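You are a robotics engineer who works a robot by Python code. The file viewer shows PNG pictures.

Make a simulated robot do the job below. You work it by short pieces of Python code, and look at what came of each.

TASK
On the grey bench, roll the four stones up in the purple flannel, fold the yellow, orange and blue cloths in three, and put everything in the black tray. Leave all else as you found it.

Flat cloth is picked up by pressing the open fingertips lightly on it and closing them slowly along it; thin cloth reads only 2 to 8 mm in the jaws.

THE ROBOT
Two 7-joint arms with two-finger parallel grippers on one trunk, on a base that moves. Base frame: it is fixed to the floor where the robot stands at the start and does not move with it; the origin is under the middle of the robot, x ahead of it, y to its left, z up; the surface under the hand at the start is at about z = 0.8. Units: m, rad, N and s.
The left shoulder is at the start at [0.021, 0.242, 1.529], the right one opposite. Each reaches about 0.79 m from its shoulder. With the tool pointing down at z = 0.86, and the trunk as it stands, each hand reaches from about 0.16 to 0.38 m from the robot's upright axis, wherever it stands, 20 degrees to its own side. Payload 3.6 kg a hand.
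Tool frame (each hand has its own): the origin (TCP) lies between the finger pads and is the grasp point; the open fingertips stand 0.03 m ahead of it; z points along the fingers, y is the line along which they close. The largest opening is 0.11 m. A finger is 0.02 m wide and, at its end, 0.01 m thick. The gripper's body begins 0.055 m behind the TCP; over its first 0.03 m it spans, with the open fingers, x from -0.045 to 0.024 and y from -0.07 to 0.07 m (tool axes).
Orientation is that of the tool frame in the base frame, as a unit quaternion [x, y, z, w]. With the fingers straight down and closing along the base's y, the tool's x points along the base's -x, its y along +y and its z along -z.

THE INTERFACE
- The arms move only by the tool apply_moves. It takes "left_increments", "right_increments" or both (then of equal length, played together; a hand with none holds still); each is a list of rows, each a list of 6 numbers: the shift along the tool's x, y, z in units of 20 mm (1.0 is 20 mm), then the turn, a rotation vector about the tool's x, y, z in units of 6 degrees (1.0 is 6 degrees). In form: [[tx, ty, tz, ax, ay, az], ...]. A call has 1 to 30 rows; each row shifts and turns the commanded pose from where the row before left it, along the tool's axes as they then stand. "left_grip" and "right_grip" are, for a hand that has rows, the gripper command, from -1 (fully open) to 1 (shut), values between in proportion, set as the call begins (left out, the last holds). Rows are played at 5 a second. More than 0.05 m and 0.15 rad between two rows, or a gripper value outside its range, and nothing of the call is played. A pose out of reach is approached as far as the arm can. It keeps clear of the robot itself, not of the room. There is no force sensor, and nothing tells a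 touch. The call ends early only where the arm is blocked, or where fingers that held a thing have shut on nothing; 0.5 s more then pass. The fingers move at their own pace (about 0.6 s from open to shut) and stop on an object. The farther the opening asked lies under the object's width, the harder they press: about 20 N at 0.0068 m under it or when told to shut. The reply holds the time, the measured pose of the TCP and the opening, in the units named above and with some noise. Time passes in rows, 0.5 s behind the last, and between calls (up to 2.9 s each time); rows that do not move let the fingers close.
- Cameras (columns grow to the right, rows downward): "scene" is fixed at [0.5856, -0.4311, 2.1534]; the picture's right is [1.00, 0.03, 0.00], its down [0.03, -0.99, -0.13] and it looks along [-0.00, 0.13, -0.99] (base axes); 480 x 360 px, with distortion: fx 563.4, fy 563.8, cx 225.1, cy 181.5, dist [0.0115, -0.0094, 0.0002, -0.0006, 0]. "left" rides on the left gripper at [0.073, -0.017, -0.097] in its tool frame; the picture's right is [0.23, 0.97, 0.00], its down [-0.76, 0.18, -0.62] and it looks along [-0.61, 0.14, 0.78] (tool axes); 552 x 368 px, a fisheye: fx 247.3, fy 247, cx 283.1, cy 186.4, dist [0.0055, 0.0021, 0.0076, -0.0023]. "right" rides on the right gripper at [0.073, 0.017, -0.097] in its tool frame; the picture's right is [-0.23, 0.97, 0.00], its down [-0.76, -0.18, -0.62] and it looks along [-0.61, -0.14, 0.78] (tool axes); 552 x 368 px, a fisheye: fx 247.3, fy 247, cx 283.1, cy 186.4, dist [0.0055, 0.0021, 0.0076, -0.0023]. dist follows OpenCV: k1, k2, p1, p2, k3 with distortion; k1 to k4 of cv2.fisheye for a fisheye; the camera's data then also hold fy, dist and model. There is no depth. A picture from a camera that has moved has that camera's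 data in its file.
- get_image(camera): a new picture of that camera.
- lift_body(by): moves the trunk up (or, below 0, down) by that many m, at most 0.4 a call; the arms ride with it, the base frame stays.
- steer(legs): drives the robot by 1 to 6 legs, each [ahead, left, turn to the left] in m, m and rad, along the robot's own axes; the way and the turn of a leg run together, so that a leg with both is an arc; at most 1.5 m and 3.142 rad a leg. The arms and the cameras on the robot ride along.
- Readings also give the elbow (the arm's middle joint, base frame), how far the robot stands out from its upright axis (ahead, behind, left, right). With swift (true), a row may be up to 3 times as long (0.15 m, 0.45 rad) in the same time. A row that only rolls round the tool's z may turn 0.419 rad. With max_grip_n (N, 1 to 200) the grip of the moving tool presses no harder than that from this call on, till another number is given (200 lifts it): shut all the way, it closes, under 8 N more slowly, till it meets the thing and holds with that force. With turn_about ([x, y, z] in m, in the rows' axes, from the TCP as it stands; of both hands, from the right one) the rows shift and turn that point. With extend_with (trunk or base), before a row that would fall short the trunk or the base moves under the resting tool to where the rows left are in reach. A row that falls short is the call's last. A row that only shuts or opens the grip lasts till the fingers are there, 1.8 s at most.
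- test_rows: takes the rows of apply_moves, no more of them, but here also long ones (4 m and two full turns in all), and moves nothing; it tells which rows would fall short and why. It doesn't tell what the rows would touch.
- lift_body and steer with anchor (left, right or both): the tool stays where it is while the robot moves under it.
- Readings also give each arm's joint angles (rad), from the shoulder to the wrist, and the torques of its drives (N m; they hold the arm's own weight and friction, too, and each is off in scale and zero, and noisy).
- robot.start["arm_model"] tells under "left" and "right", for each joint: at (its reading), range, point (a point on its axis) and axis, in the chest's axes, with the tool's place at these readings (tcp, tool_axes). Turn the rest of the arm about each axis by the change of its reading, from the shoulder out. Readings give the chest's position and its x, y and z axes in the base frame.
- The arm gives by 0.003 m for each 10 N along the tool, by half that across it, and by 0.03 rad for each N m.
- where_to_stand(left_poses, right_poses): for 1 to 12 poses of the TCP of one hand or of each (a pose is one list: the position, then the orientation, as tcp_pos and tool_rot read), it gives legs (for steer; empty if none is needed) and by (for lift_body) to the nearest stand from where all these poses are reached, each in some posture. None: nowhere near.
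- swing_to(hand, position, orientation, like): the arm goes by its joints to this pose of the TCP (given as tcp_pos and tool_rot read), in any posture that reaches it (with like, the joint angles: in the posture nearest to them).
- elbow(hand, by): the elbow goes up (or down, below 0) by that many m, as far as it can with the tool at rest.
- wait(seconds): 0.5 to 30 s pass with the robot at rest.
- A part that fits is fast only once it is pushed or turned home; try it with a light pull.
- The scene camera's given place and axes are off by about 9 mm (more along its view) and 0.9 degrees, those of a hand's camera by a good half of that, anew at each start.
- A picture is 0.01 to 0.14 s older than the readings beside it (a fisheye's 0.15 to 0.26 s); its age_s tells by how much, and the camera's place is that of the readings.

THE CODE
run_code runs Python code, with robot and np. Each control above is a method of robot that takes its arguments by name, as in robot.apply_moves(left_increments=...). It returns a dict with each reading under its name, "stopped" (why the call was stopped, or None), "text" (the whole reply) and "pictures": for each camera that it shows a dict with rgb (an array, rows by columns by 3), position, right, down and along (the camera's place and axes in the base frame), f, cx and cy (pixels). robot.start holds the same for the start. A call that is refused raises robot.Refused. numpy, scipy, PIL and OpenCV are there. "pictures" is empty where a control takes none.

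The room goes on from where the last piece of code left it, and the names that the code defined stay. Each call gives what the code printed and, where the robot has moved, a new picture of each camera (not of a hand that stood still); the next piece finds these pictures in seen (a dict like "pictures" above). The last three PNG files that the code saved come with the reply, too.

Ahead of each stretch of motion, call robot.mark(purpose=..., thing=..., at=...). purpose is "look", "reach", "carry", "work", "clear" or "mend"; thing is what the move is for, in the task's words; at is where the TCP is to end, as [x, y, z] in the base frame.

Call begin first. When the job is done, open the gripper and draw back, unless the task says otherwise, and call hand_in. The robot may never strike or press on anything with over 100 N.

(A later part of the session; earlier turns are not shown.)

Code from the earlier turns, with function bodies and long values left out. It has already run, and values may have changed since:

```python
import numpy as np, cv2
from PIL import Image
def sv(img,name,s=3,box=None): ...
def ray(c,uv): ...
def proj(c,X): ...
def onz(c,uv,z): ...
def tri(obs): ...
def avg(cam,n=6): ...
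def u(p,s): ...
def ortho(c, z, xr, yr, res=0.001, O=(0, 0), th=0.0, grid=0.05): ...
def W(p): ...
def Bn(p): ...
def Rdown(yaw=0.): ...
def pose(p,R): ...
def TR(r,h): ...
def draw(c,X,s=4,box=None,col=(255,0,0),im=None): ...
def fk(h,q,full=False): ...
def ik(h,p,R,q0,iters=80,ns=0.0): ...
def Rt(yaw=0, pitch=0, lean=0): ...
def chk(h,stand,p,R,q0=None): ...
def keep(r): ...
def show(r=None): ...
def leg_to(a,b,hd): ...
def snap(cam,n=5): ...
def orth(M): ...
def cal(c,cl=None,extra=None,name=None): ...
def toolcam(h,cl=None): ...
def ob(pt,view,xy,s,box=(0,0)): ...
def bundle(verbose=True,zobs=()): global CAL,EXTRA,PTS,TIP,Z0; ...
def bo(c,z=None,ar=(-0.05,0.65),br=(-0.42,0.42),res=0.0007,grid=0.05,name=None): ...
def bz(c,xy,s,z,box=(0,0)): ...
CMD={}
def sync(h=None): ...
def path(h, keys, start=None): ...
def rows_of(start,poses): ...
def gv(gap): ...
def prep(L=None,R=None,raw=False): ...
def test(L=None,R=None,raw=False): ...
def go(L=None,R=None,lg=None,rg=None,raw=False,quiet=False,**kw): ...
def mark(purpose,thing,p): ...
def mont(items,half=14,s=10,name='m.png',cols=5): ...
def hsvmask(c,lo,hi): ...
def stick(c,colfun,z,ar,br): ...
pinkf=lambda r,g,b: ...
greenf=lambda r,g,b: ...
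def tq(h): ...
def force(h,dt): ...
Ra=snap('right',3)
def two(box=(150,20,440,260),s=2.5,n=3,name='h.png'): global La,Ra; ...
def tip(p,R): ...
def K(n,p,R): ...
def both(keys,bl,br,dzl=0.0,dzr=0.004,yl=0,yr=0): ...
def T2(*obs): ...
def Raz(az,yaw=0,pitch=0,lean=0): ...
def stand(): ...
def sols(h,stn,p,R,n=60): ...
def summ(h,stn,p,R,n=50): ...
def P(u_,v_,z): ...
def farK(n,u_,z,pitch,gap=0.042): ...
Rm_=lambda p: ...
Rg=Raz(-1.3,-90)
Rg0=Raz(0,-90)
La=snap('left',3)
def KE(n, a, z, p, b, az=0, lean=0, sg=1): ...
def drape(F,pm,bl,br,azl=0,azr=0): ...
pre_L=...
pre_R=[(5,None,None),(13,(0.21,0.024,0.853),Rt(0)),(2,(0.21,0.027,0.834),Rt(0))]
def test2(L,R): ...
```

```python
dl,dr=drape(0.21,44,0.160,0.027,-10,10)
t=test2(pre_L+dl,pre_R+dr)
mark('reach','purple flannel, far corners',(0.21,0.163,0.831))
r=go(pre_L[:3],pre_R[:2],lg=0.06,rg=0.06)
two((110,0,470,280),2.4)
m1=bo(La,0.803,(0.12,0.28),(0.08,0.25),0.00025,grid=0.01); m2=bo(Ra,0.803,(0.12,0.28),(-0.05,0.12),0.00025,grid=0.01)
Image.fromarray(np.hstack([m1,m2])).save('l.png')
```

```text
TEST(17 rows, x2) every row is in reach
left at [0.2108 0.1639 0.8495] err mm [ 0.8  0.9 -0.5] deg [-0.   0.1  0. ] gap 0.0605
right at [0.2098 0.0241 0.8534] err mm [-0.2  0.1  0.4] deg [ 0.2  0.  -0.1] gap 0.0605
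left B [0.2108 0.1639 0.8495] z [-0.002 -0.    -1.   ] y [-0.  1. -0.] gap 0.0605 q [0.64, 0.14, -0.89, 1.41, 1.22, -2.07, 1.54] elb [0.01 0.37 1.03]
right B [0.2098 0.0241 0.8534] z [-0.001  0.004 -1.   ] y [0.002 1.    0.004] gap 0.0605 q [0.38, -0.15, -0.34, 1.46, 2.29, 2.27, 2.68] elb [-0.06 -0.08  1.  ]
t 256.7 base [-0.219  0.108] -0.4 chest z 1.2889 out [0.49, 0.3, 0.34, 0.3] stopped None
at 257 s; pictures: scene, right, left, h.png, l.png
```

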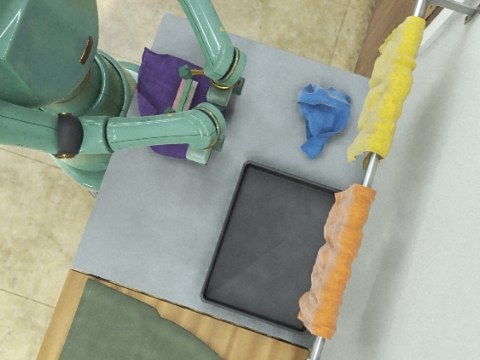

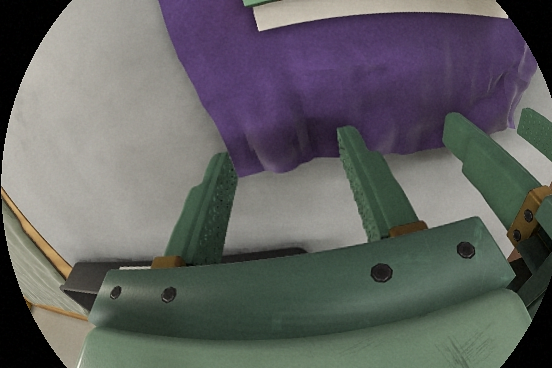

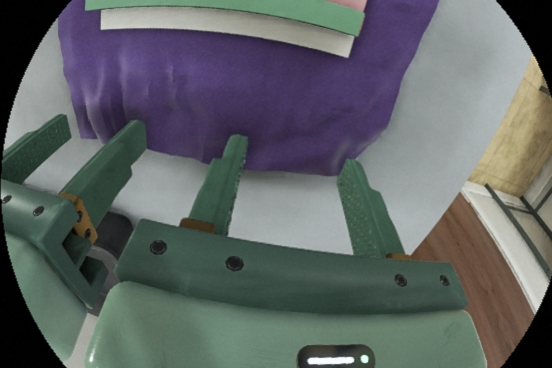

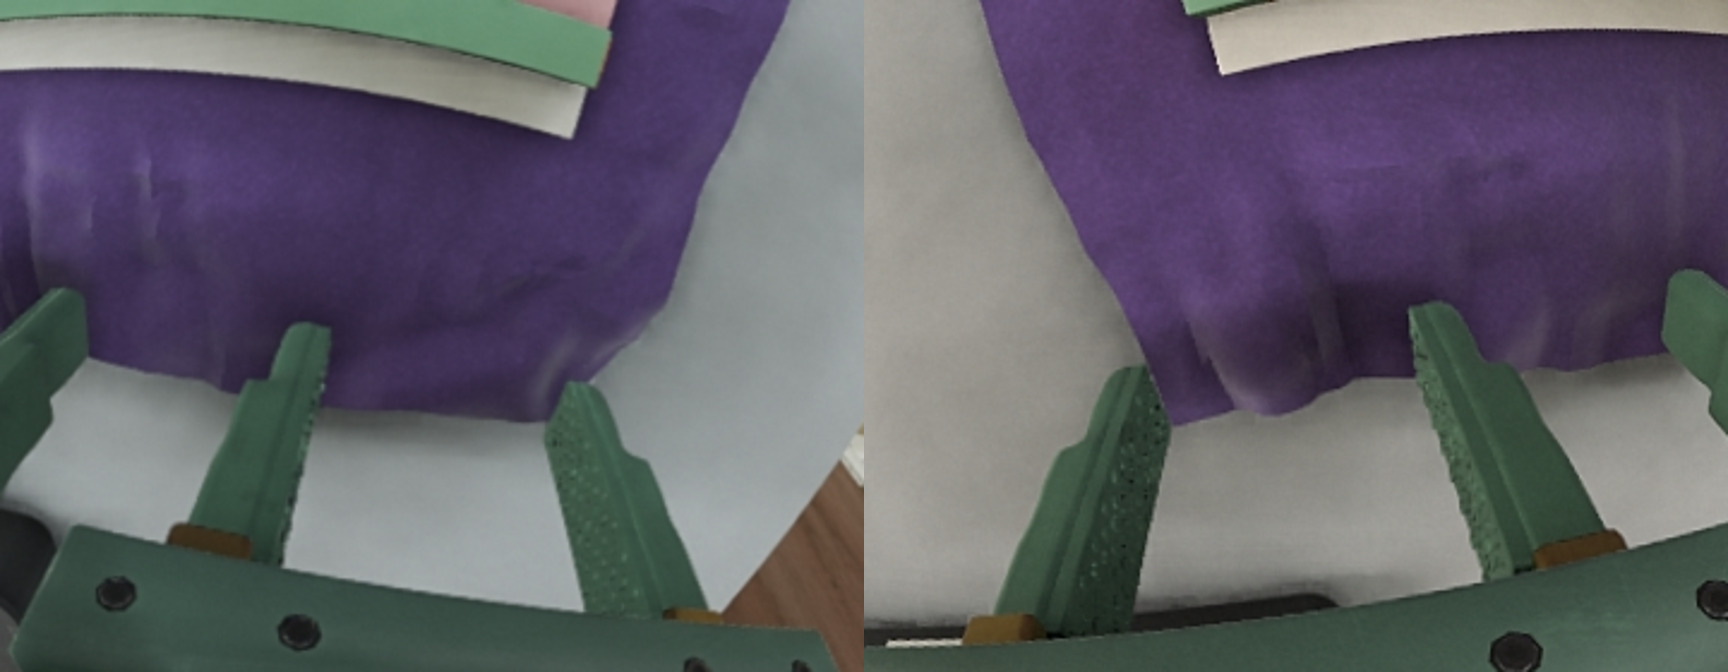

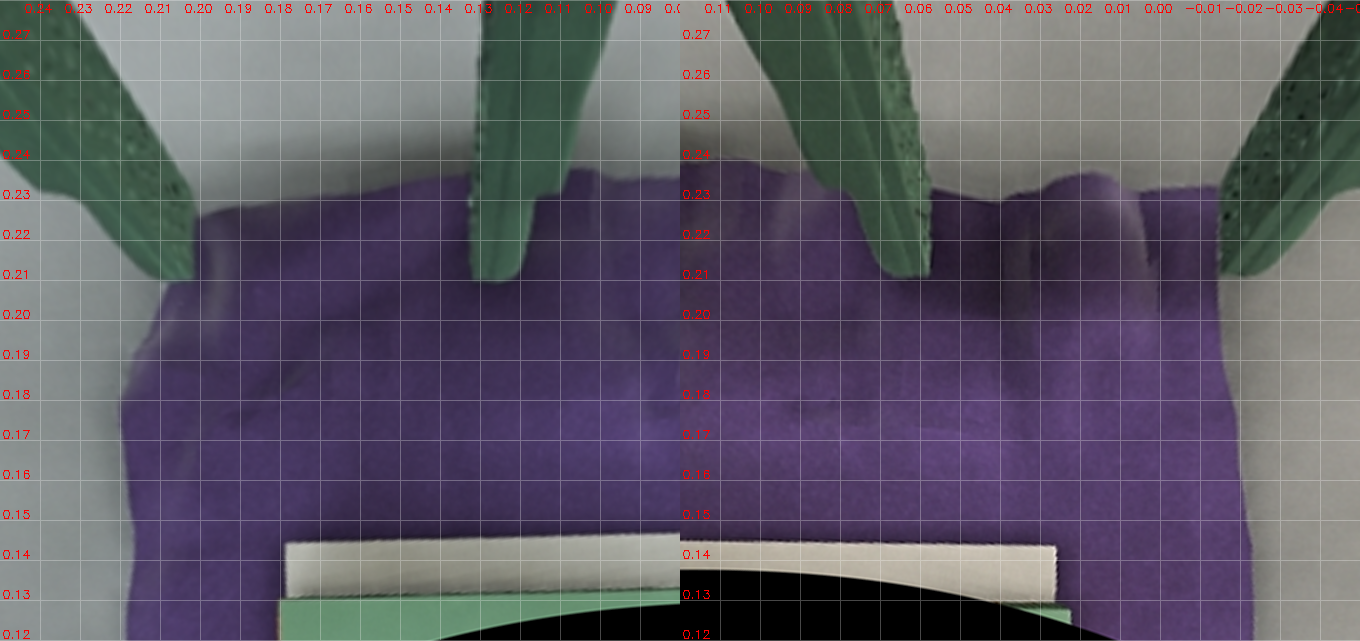

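```python
L1=[(3,(0.2085,0.163,0.8300),Rt(0))]; R1=[(3,(0.213,0.025,0.8330),Rt(0))]
L2=[(5,(0.2085,0.159,0.8300),Rt(0)),(2,None,None)]; R2=[(5,(0.213,0.029,0.8330),Rt(0)),(2,None,None)]
t=test(L1+L2,R1+R2)
if 'every row' in t:
    r=go(L1,R1,quiet=True)
    r=go(L2,R2,lg=0,rg=0,max_grip_n=7.5,quiet=True)
    two((110,0,470,280),2.4)
```

```text
TEST every row is in reach
left at [0.2086 0.1641 0.8304] err mm [0.1 1.1 0.4] deg [ 0.1  0.  -0.1] gap 0.0605
right at [0.2128 0.0258 0.8347] err mm [-0.2  0.8  1.7] deg [ 0.2 -0.1 -0.1] gap 0.0605
left at [0.2093 0.1601 0.8306] err mm [0.8 1.1 0.6] deg [0.1 0.1 0. ] gap 0.0027
right at [0.2127 0.0289 0.8345] err mm [-0.3 -0.1  1.5] deg [ 0.3 -0.2  0.2] gap 0.0125
at 263 s; pictures: scene, right, left, h.png
```

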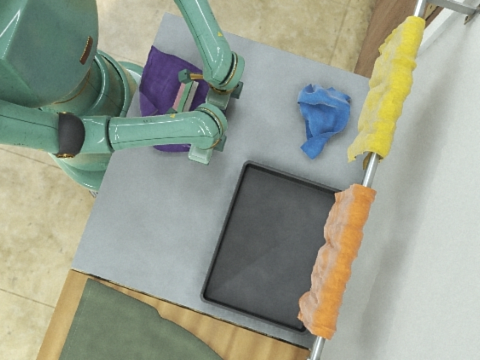

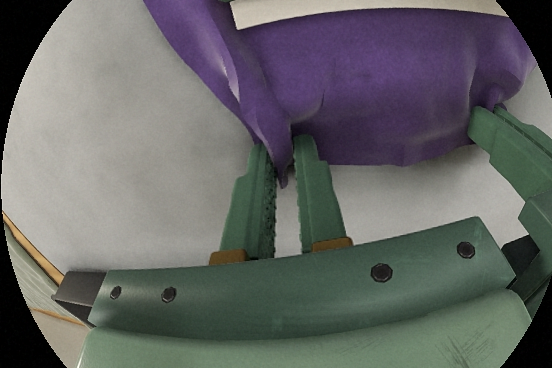

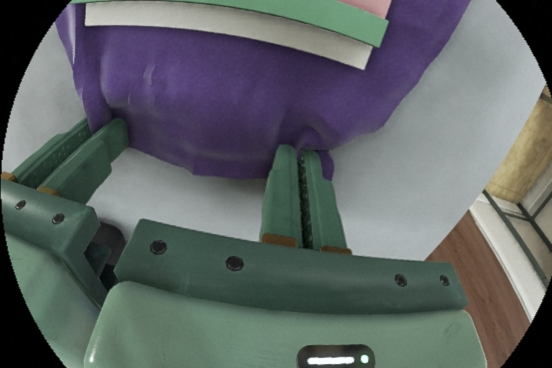

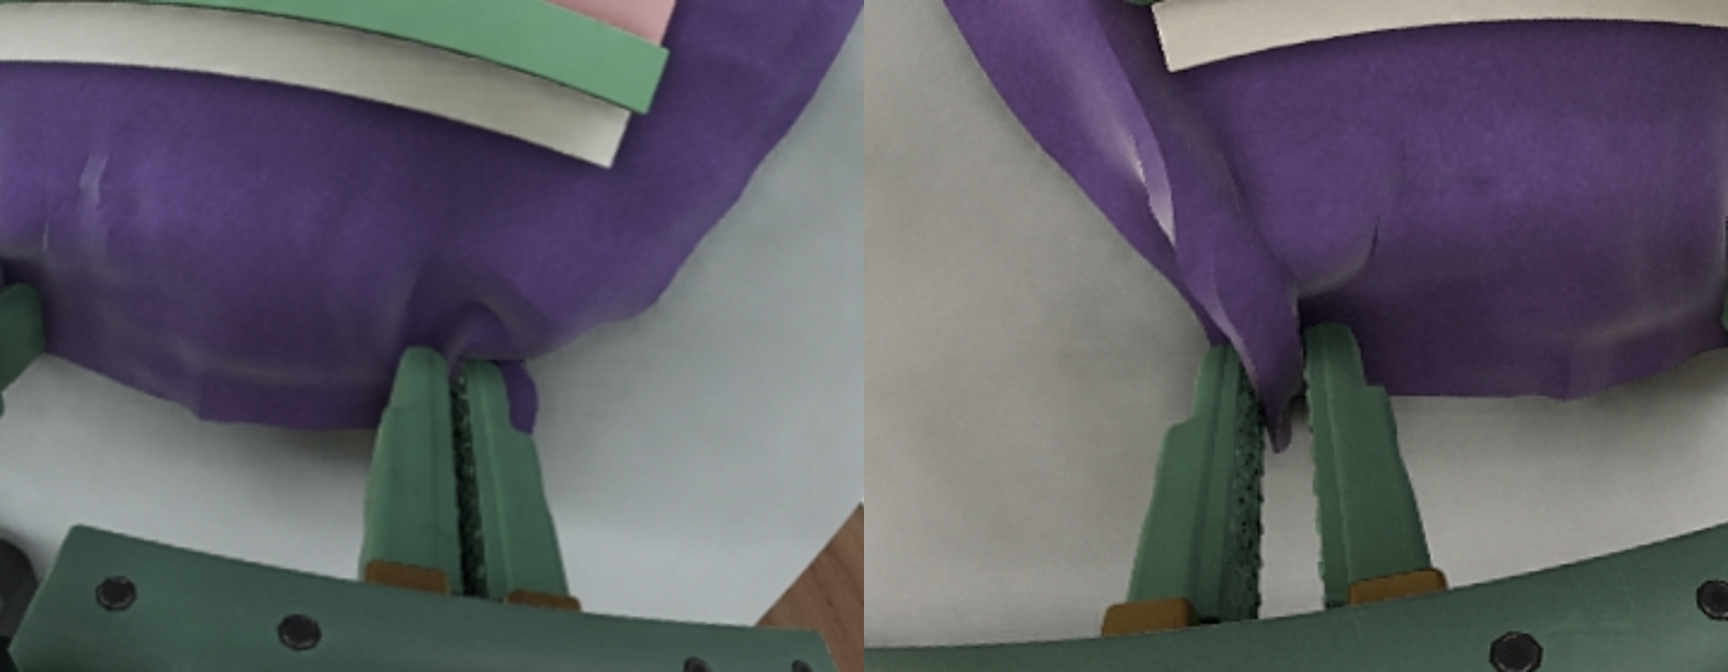

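```python
r=go([(2,(0.2085,0.159,0.8306),Rt(0)),(1,None,None)],[(2,(0.213,0.030,0.8343),Rt(0)),(1,None,None)],lg=0,rg=0,max_grip_n=20,quiet=True)
two((110,0,470,280),2.4); S=snap('scene',4)
m=bo(S,0.803,(-0.05,0.31),(-0.1,0.33),0.0005,name='s.png')
m1=bo(La,0.803,(0.12,0.28),(0.08,0.25),0.00025,grid=0.01); m2=bo(Ra,0.803,(0.12,0.28),(-0.05,0.12),0.00025,grid=0.01)
Image.fromarray(np.hstack([m1,m2])).save('l.png')
```

```text
left at [0.2088 0.1592 0.8306] err mm [0.3 0.2 0. ] deg [-0.   0.1 -0.1] gap 0.0025
right at [0.2124 0.0306 0.8349] err mm [-0.6  0.6  0.6] deg [ 0.1 -0.2  0.2] gap 0.0042
at 264 s; pictures: scene, right, h.png, s.png, l.png
```

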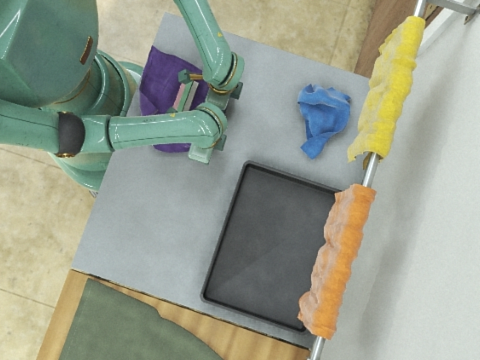

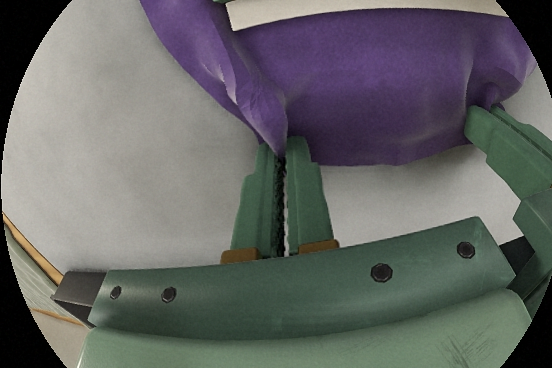

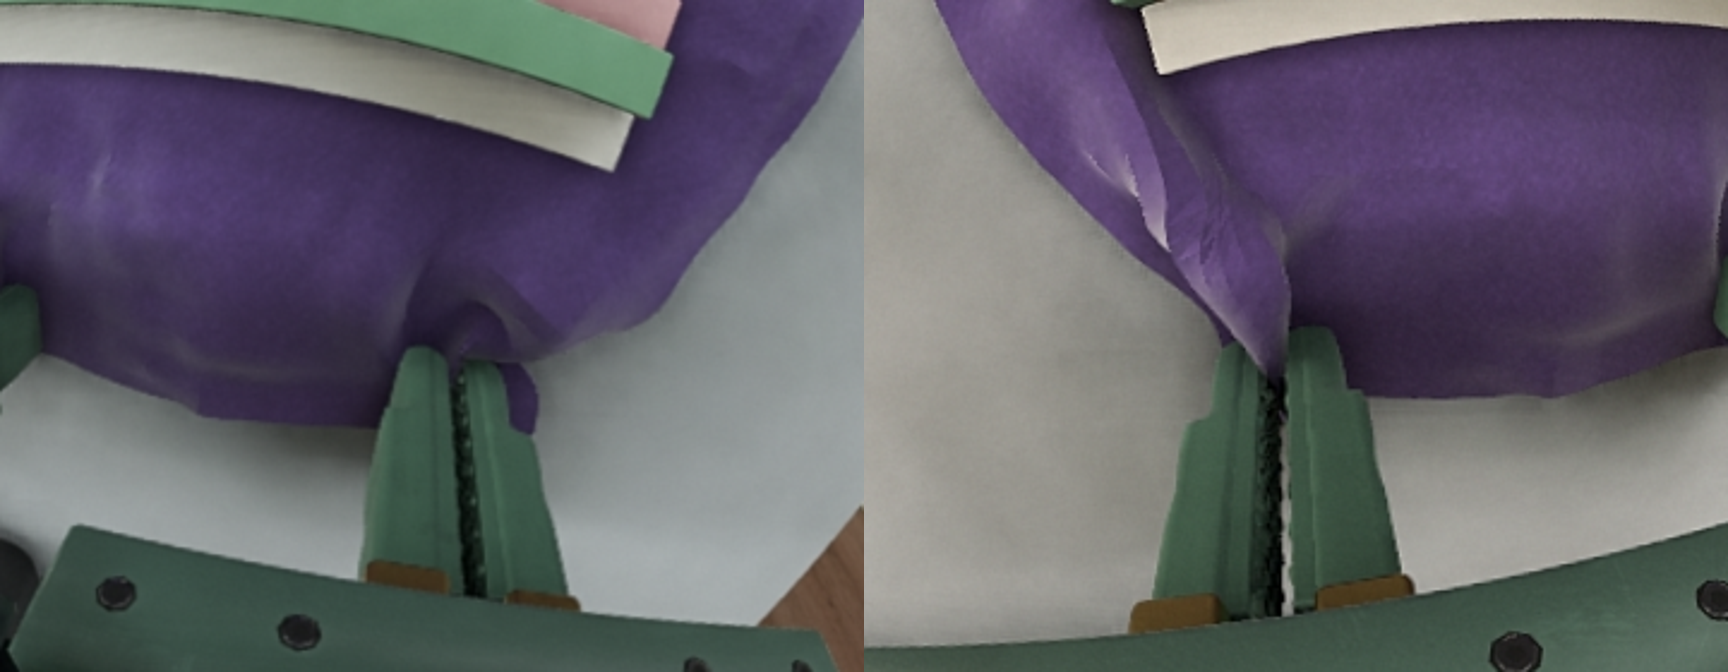

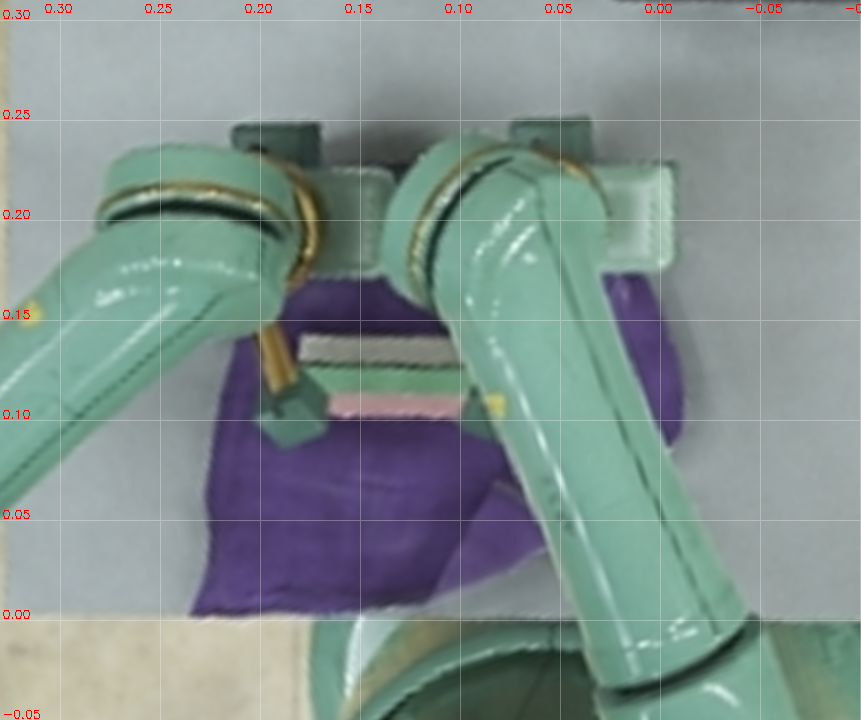

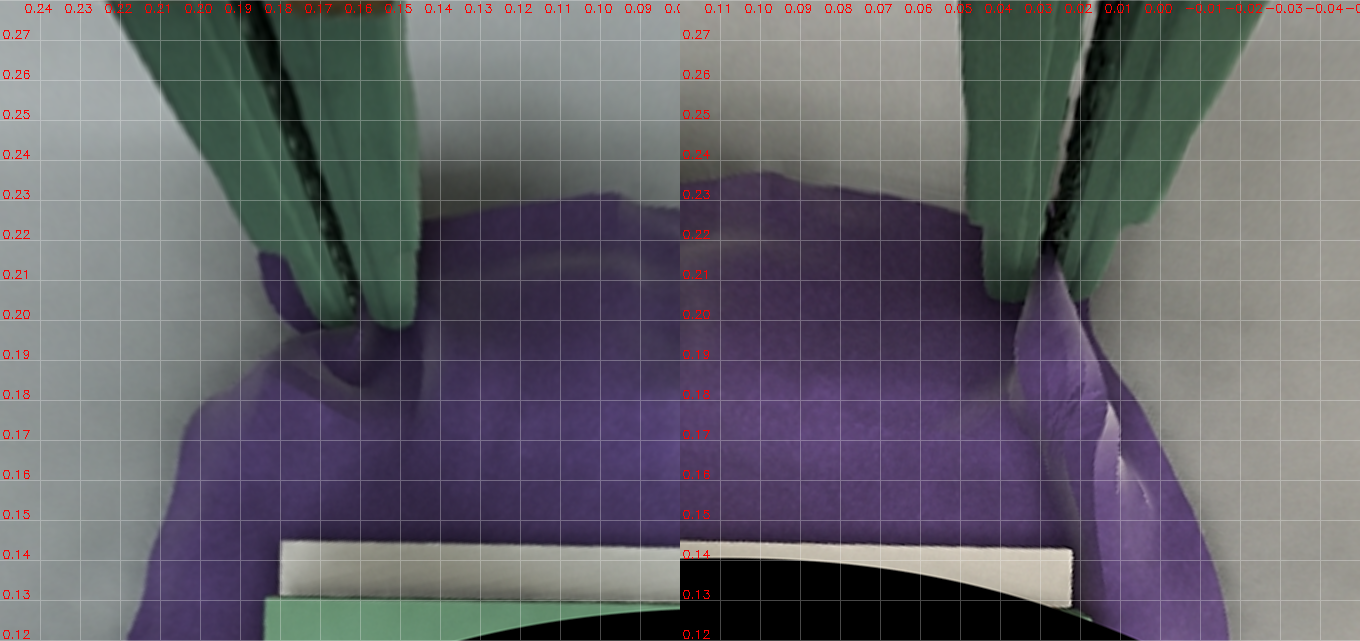

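```python
mark('work','purple flannel, first turn round the stones',(0.277,0.16,0.838))
Lk=[(2,(0.213,0.159,0.836),Rt(0)),KE(6,0.267,0.808,3,0.160,0,-2)]
Rk=[(2,(0.217,0.030,0.840),Rt(0)),KE(6,0.271,0.811,3,0.029,0,2)]
t=test(Lk,Rk)
if 'every row' in t:
    r=go(Lk,Rk)
    two((60,0,500,280),2.0); S=snap('scene',4)
    m=bo(S,0.803,(-0.0,0.36),(-0.1,0.33),0.0005,name='s.png')
    m1=bo(La,0.8155,(0.17,0.33),(0.08,0.25),0.00025,grid=0.01); m2=bo(Ra,0.8155,(0.17,0.33),(-0.05,0.12),0.00025,grid=0.01)
    Image.fromarray(np.hstack([m1,m2])).save('l.png')
```

```text
TEST every row is in reach
left at [0.2765 0.1614 0.8388] err mm [1.  0.3 0.3] deg [-0.3  0.2 -0.2] gap 0.0025
right at [0.2797 0.0298 0.8415] err mm [0.3 1.9 0. ] deg [0.2 0.1 0.2] gap 0.0027
left B [0.2765 0.1614 0.8388] z [ 0.048 -0.039 -0.998] y [ 0.005  0.999 -0.039] gap 0.0025 q [0.77, 0.06, -0.88, 1.09, 1.11, -1.79, 1.27] elb [0.04 0.34 1.06]
right B [0.2797 0.0298 0.8415] z [ 0.051  0.038 -0.998] y [-0.005  0.999  0.038] gap 0.0027 q [0.58, -0.21, -0.24, 1.11, 2.47, 1.95, 2.8] elb [-0.01 -0.06  1.04]
t 266.3 base [-0.219  0.108] -0.4 chest z 1.2888 out [0.54, 0.3, 0.31, 0.3] stopped None
at 266 s; pictures: scene, right, left, h.png, s.png, l.png
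```

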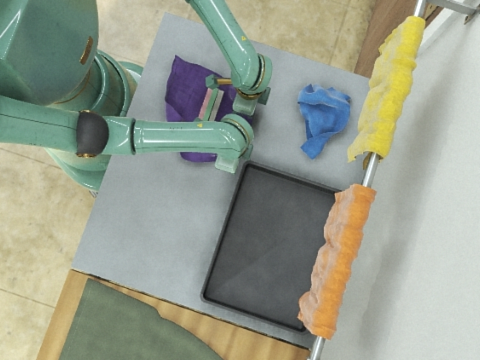

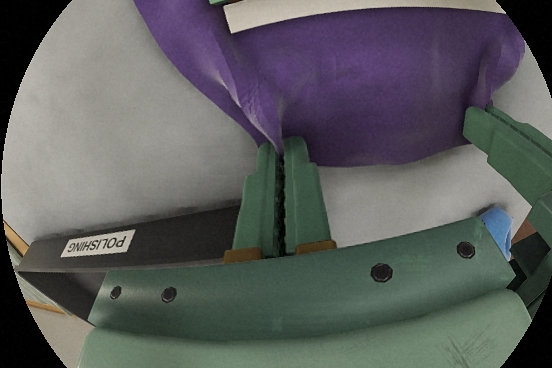

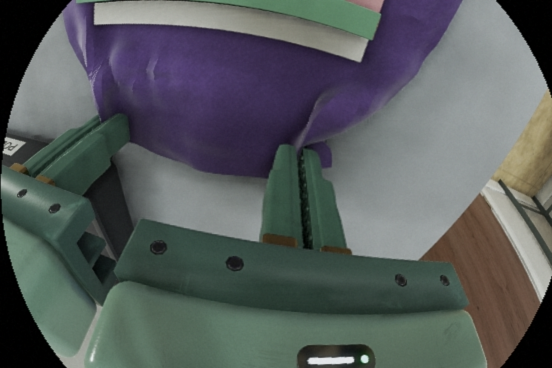

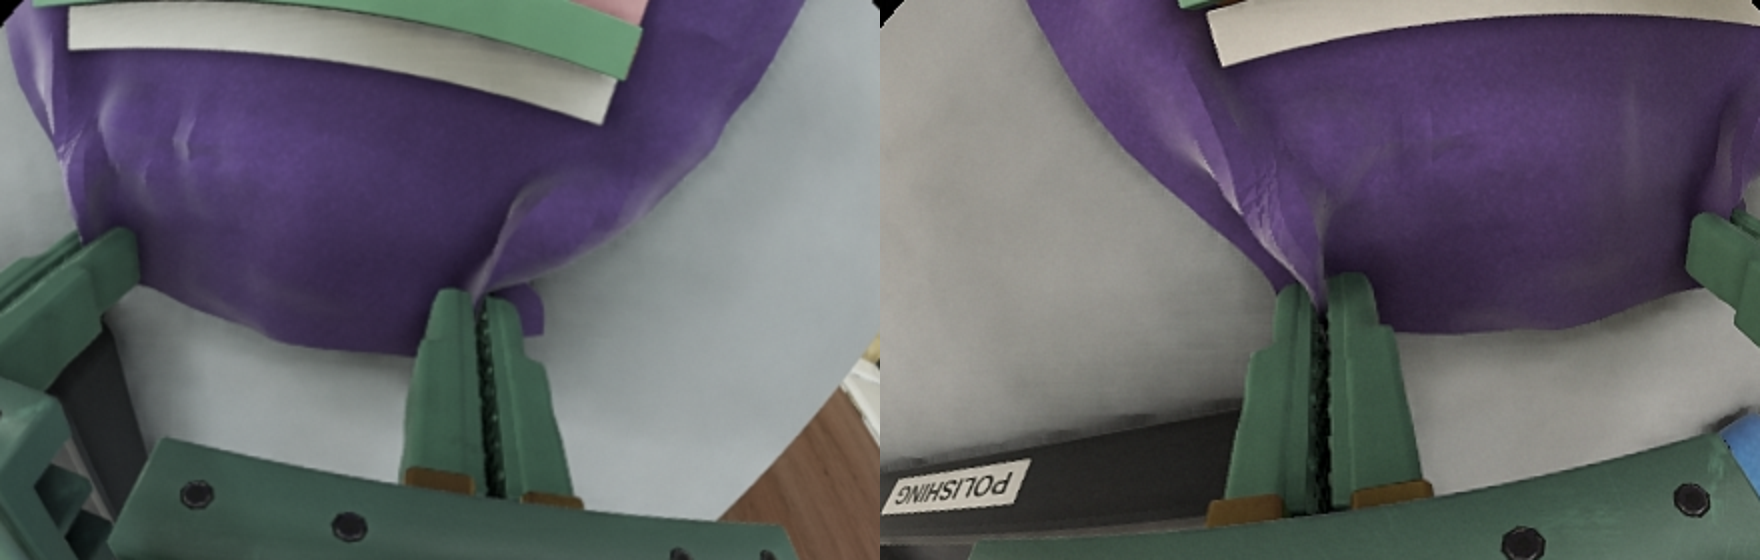

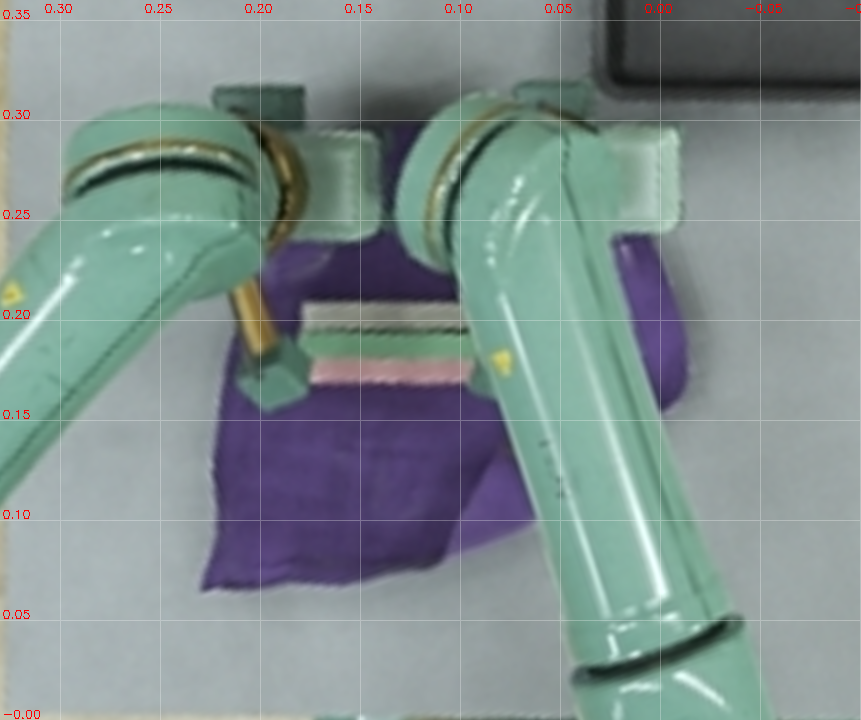

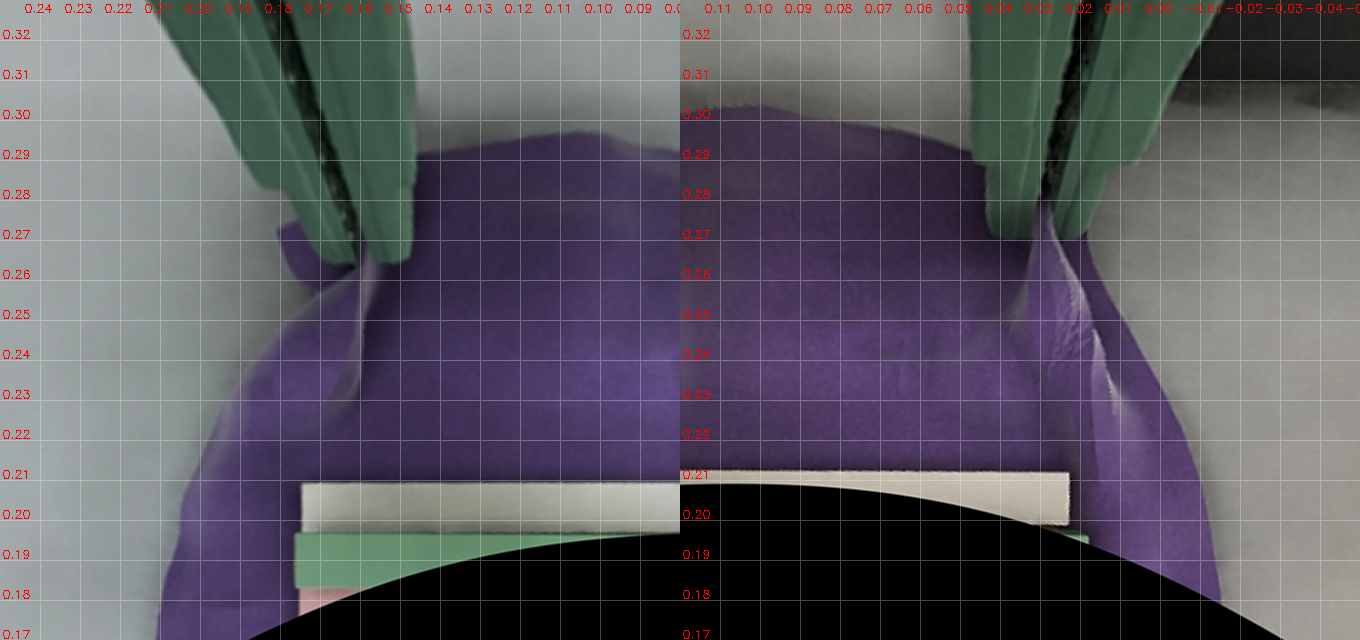

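```python
def dr2(F,b,azs,lean,dz):
    ks=[(3,F+0.042,0.835,18),(3,F+0.014,0.850,34),(2,F-0.009,0.846,41),(2,F-0.023,0.839,44)]
    return [KE(n,a,z+dz,p,b,azs*p/44,lean) for n,a,z,p in ks]
Lk=dr2(0.2095,0.160,-10,-3,0); Rk=dr2(0.212,0.028,10,3,0.003)
Lo=[KE(3,0.168,0.836,44,0.164,-10,-3),KE(4,0.135,0.838,30,0.172,-8,-2)]
Ro=[KE(3,0.170,0.839,42,0.024,12,3),KE(4,0.137,0.843,26,0.016,14,2)]
t=test(Lk+Lo,Rk+Ro)
t=test(Lk,Rk)
if 'every row' in t:
    r=go(Lk,Rk)
    two((60,0,500,280),2.0); S=snap('scene',4)
    m=bo(S,0.803,(-0.0,0.36),(-0.1,0.33),0.0005,name='s.png')
```

```text
TEST every row is in reach
TEST every row is in reach
left at [0.1733 0.1646 0.8673] err mm [-0.   0.7 -0.2] deg [-0.1  0.  -0.2] gap 0.0025
right at [0.1761 0.0255 0.8716] err mm [0.3 1.4 1.1] deg [-0.1 -0.1  0.2] gap 0.0027
left B [0.1733 0.1646 0.8673] z [ 0.673 -0.176 -0.718] y [ 0.212  0.976 -0.04 ] gap 0.0025 q [0.37, 0.45, -1.14, 1.93, 0.22, -1.41, 1.49] elb [-0.08  0.46  1.01]
right B [0.1761 0.0255 0.8716] z [ 0.675  0.174 -0.717] y [-0.213  0.976  0.036] gap 0.0027 q [-0.15, -0.04, -0.4, 1.96, 2.61, 1.18, 2.98] elb [-0.22 -0.11  0.98]
t 268.8 base [-0.219  0.108] -0.4 chest z 1.2889 out [0.43, 0.3, 0.42, 0.3] stopped None
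at 269 s; pictures: scene, right, left, h.png, s.png
```

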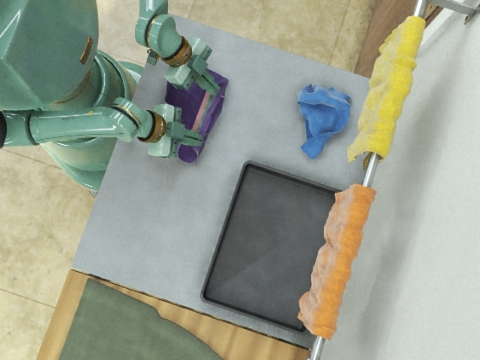

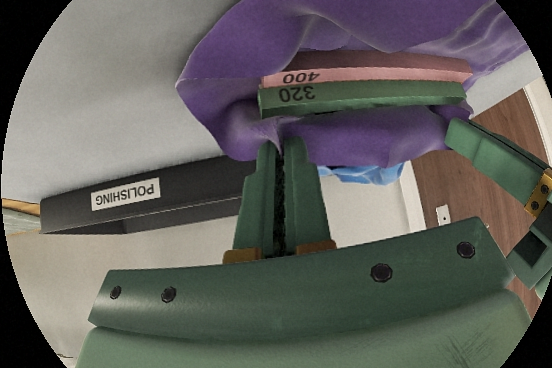

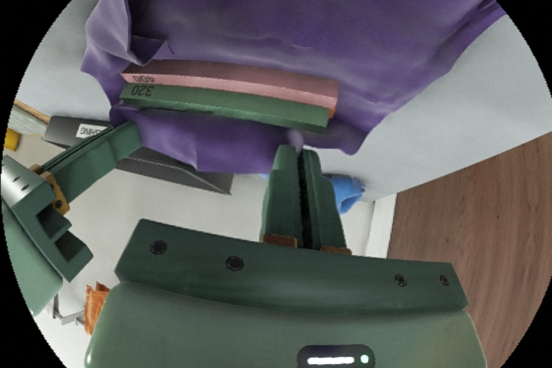

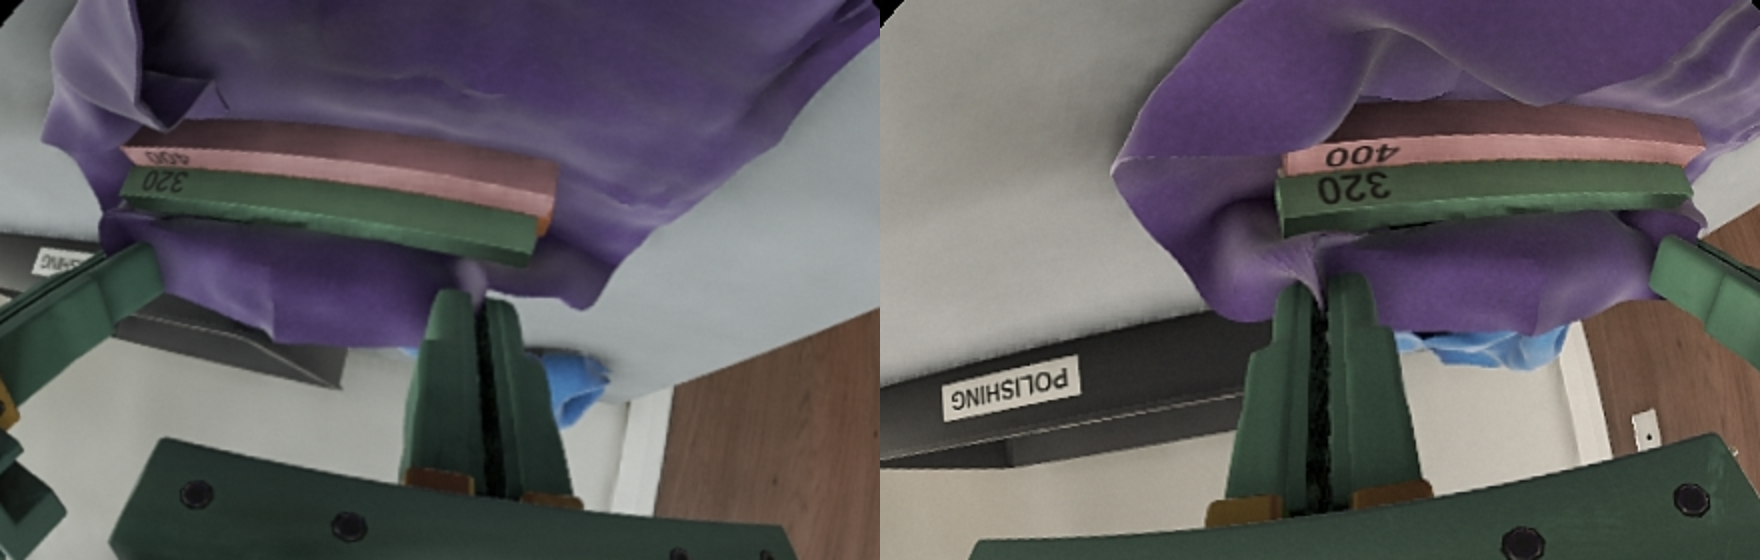

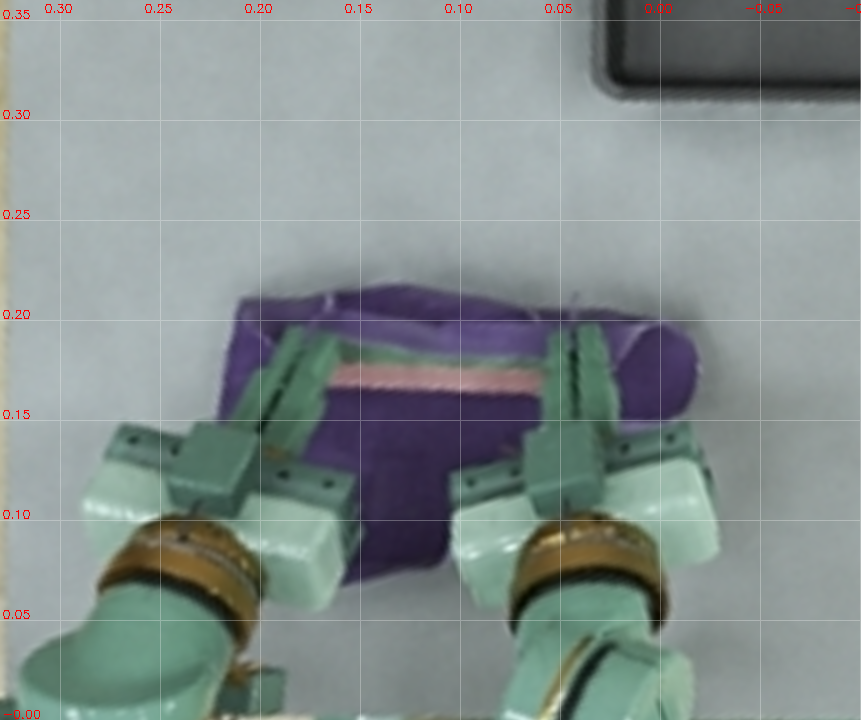

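```python
mark('clear','purple flannel',(0.12,0.17,0.865))
r=go(Lo,Ro,lg=0.045,rg=0.045)
two((60,0,500,280),2.0); S=snap('scene',4)
m=bo(S,0.803,(-0.0,0.36),(-0.1,0.33),0.0005,name='s.png')
```

```text
left at [0.1293 0.1746 0.8684] err mm [ 0.5  0.7 -0.6] deg [ 0.2 -0.1  0. ] gap 0.0452
right at [0.133  0.014  0.8735] err mm [-0.2  0.1 -0.8] deg [-0.1 -0.2 -0.1] gap 0.0455
left B [0.1293 0.1746 0.8684] z [ 0.491 -0.1   -0.865] y [ 0.156  0.987 -0.026] gap 0.0452 q [0.29, 0.4, -1.03, 2.03, 0.52, -1.74, 1.5] elb [-0.1   0.45  1.  ]
right B [0.133  0.014  0.8735] z [ 0.42   0.138 -0.897] y [-0.256  0.966  0.029] gap 0.0455 q [-0.12, -0.05, -0.39, 2.06, 2.48, 1.74, 2.69] elb [-0.21 -0.11  0.98]
t 271.2 base [-0.219  0.108] -0.4 chest z 1.2891 out [0.38, 0.3, 0.41, 0.3] stopped None
at 271 s; pictures: scene, right, left, h.png, s.png
```

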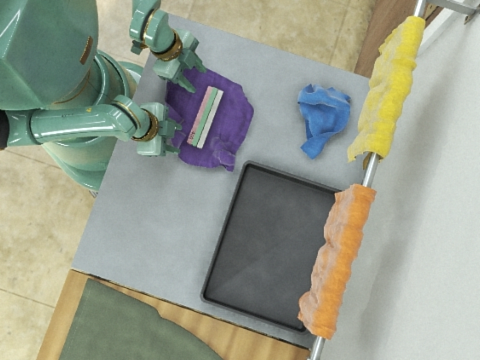

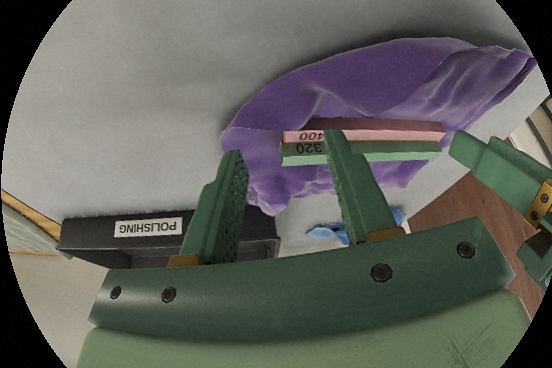

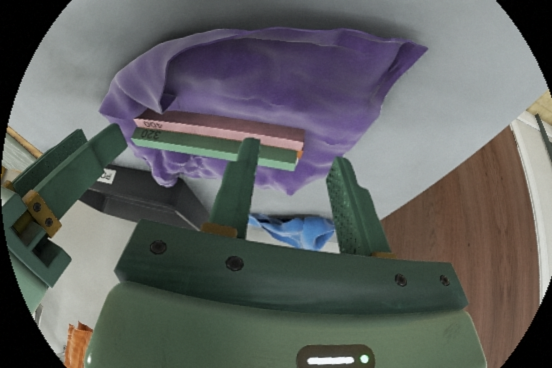

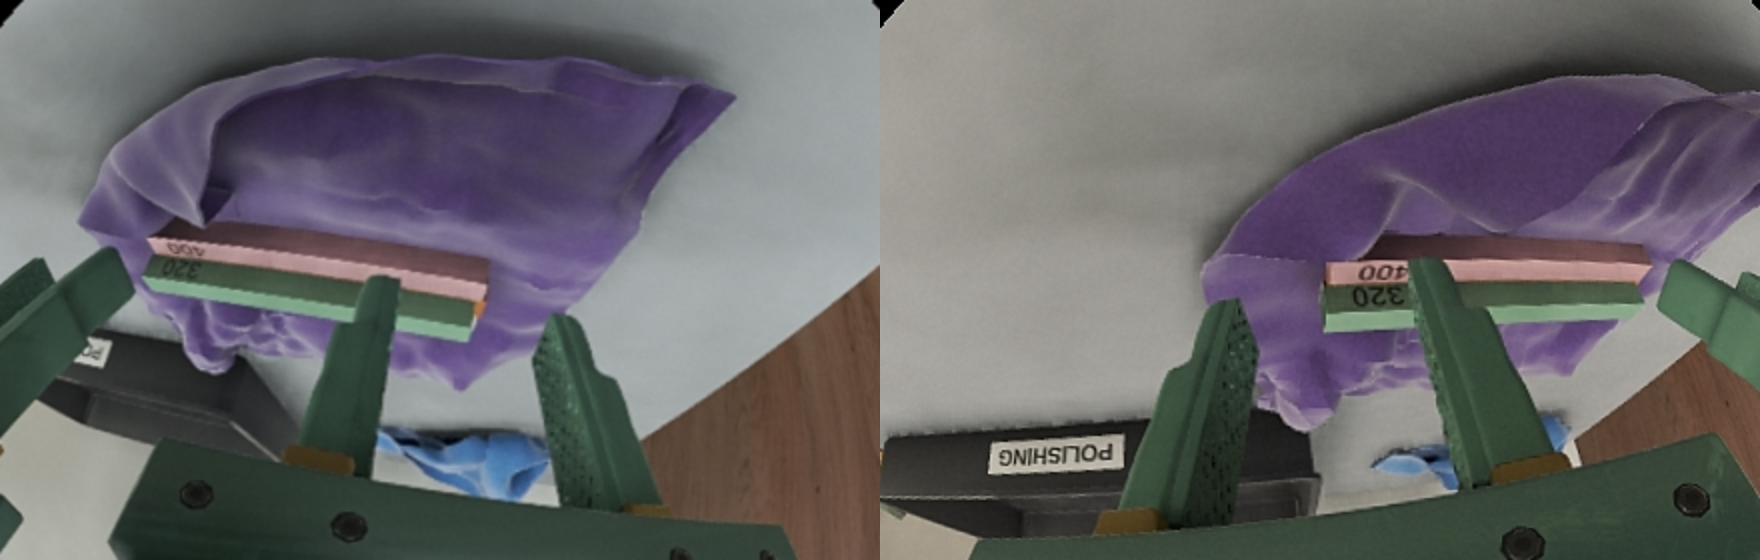

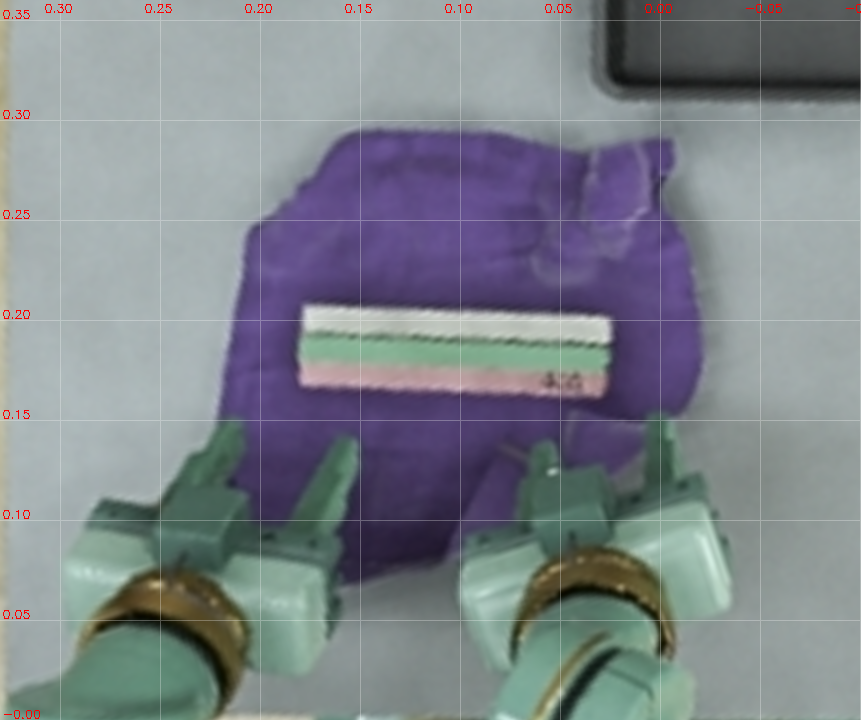

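```python
S=snap('scene',12)
m=bo(S,0.805,(0.12,0.33),(-0.06,0.26),0.0003,grid=0.02,name='s.png')
La=snap('left',8);Ra=snap('right',8)
sv(La['rgb'],'l3.png',6,(120,110,380,230)); sv(Ra['rgb'],'r3.png',6,(210,120,470,240))
```

```text
at 271 s; pictures: s.png, l3.png, r3.png
```

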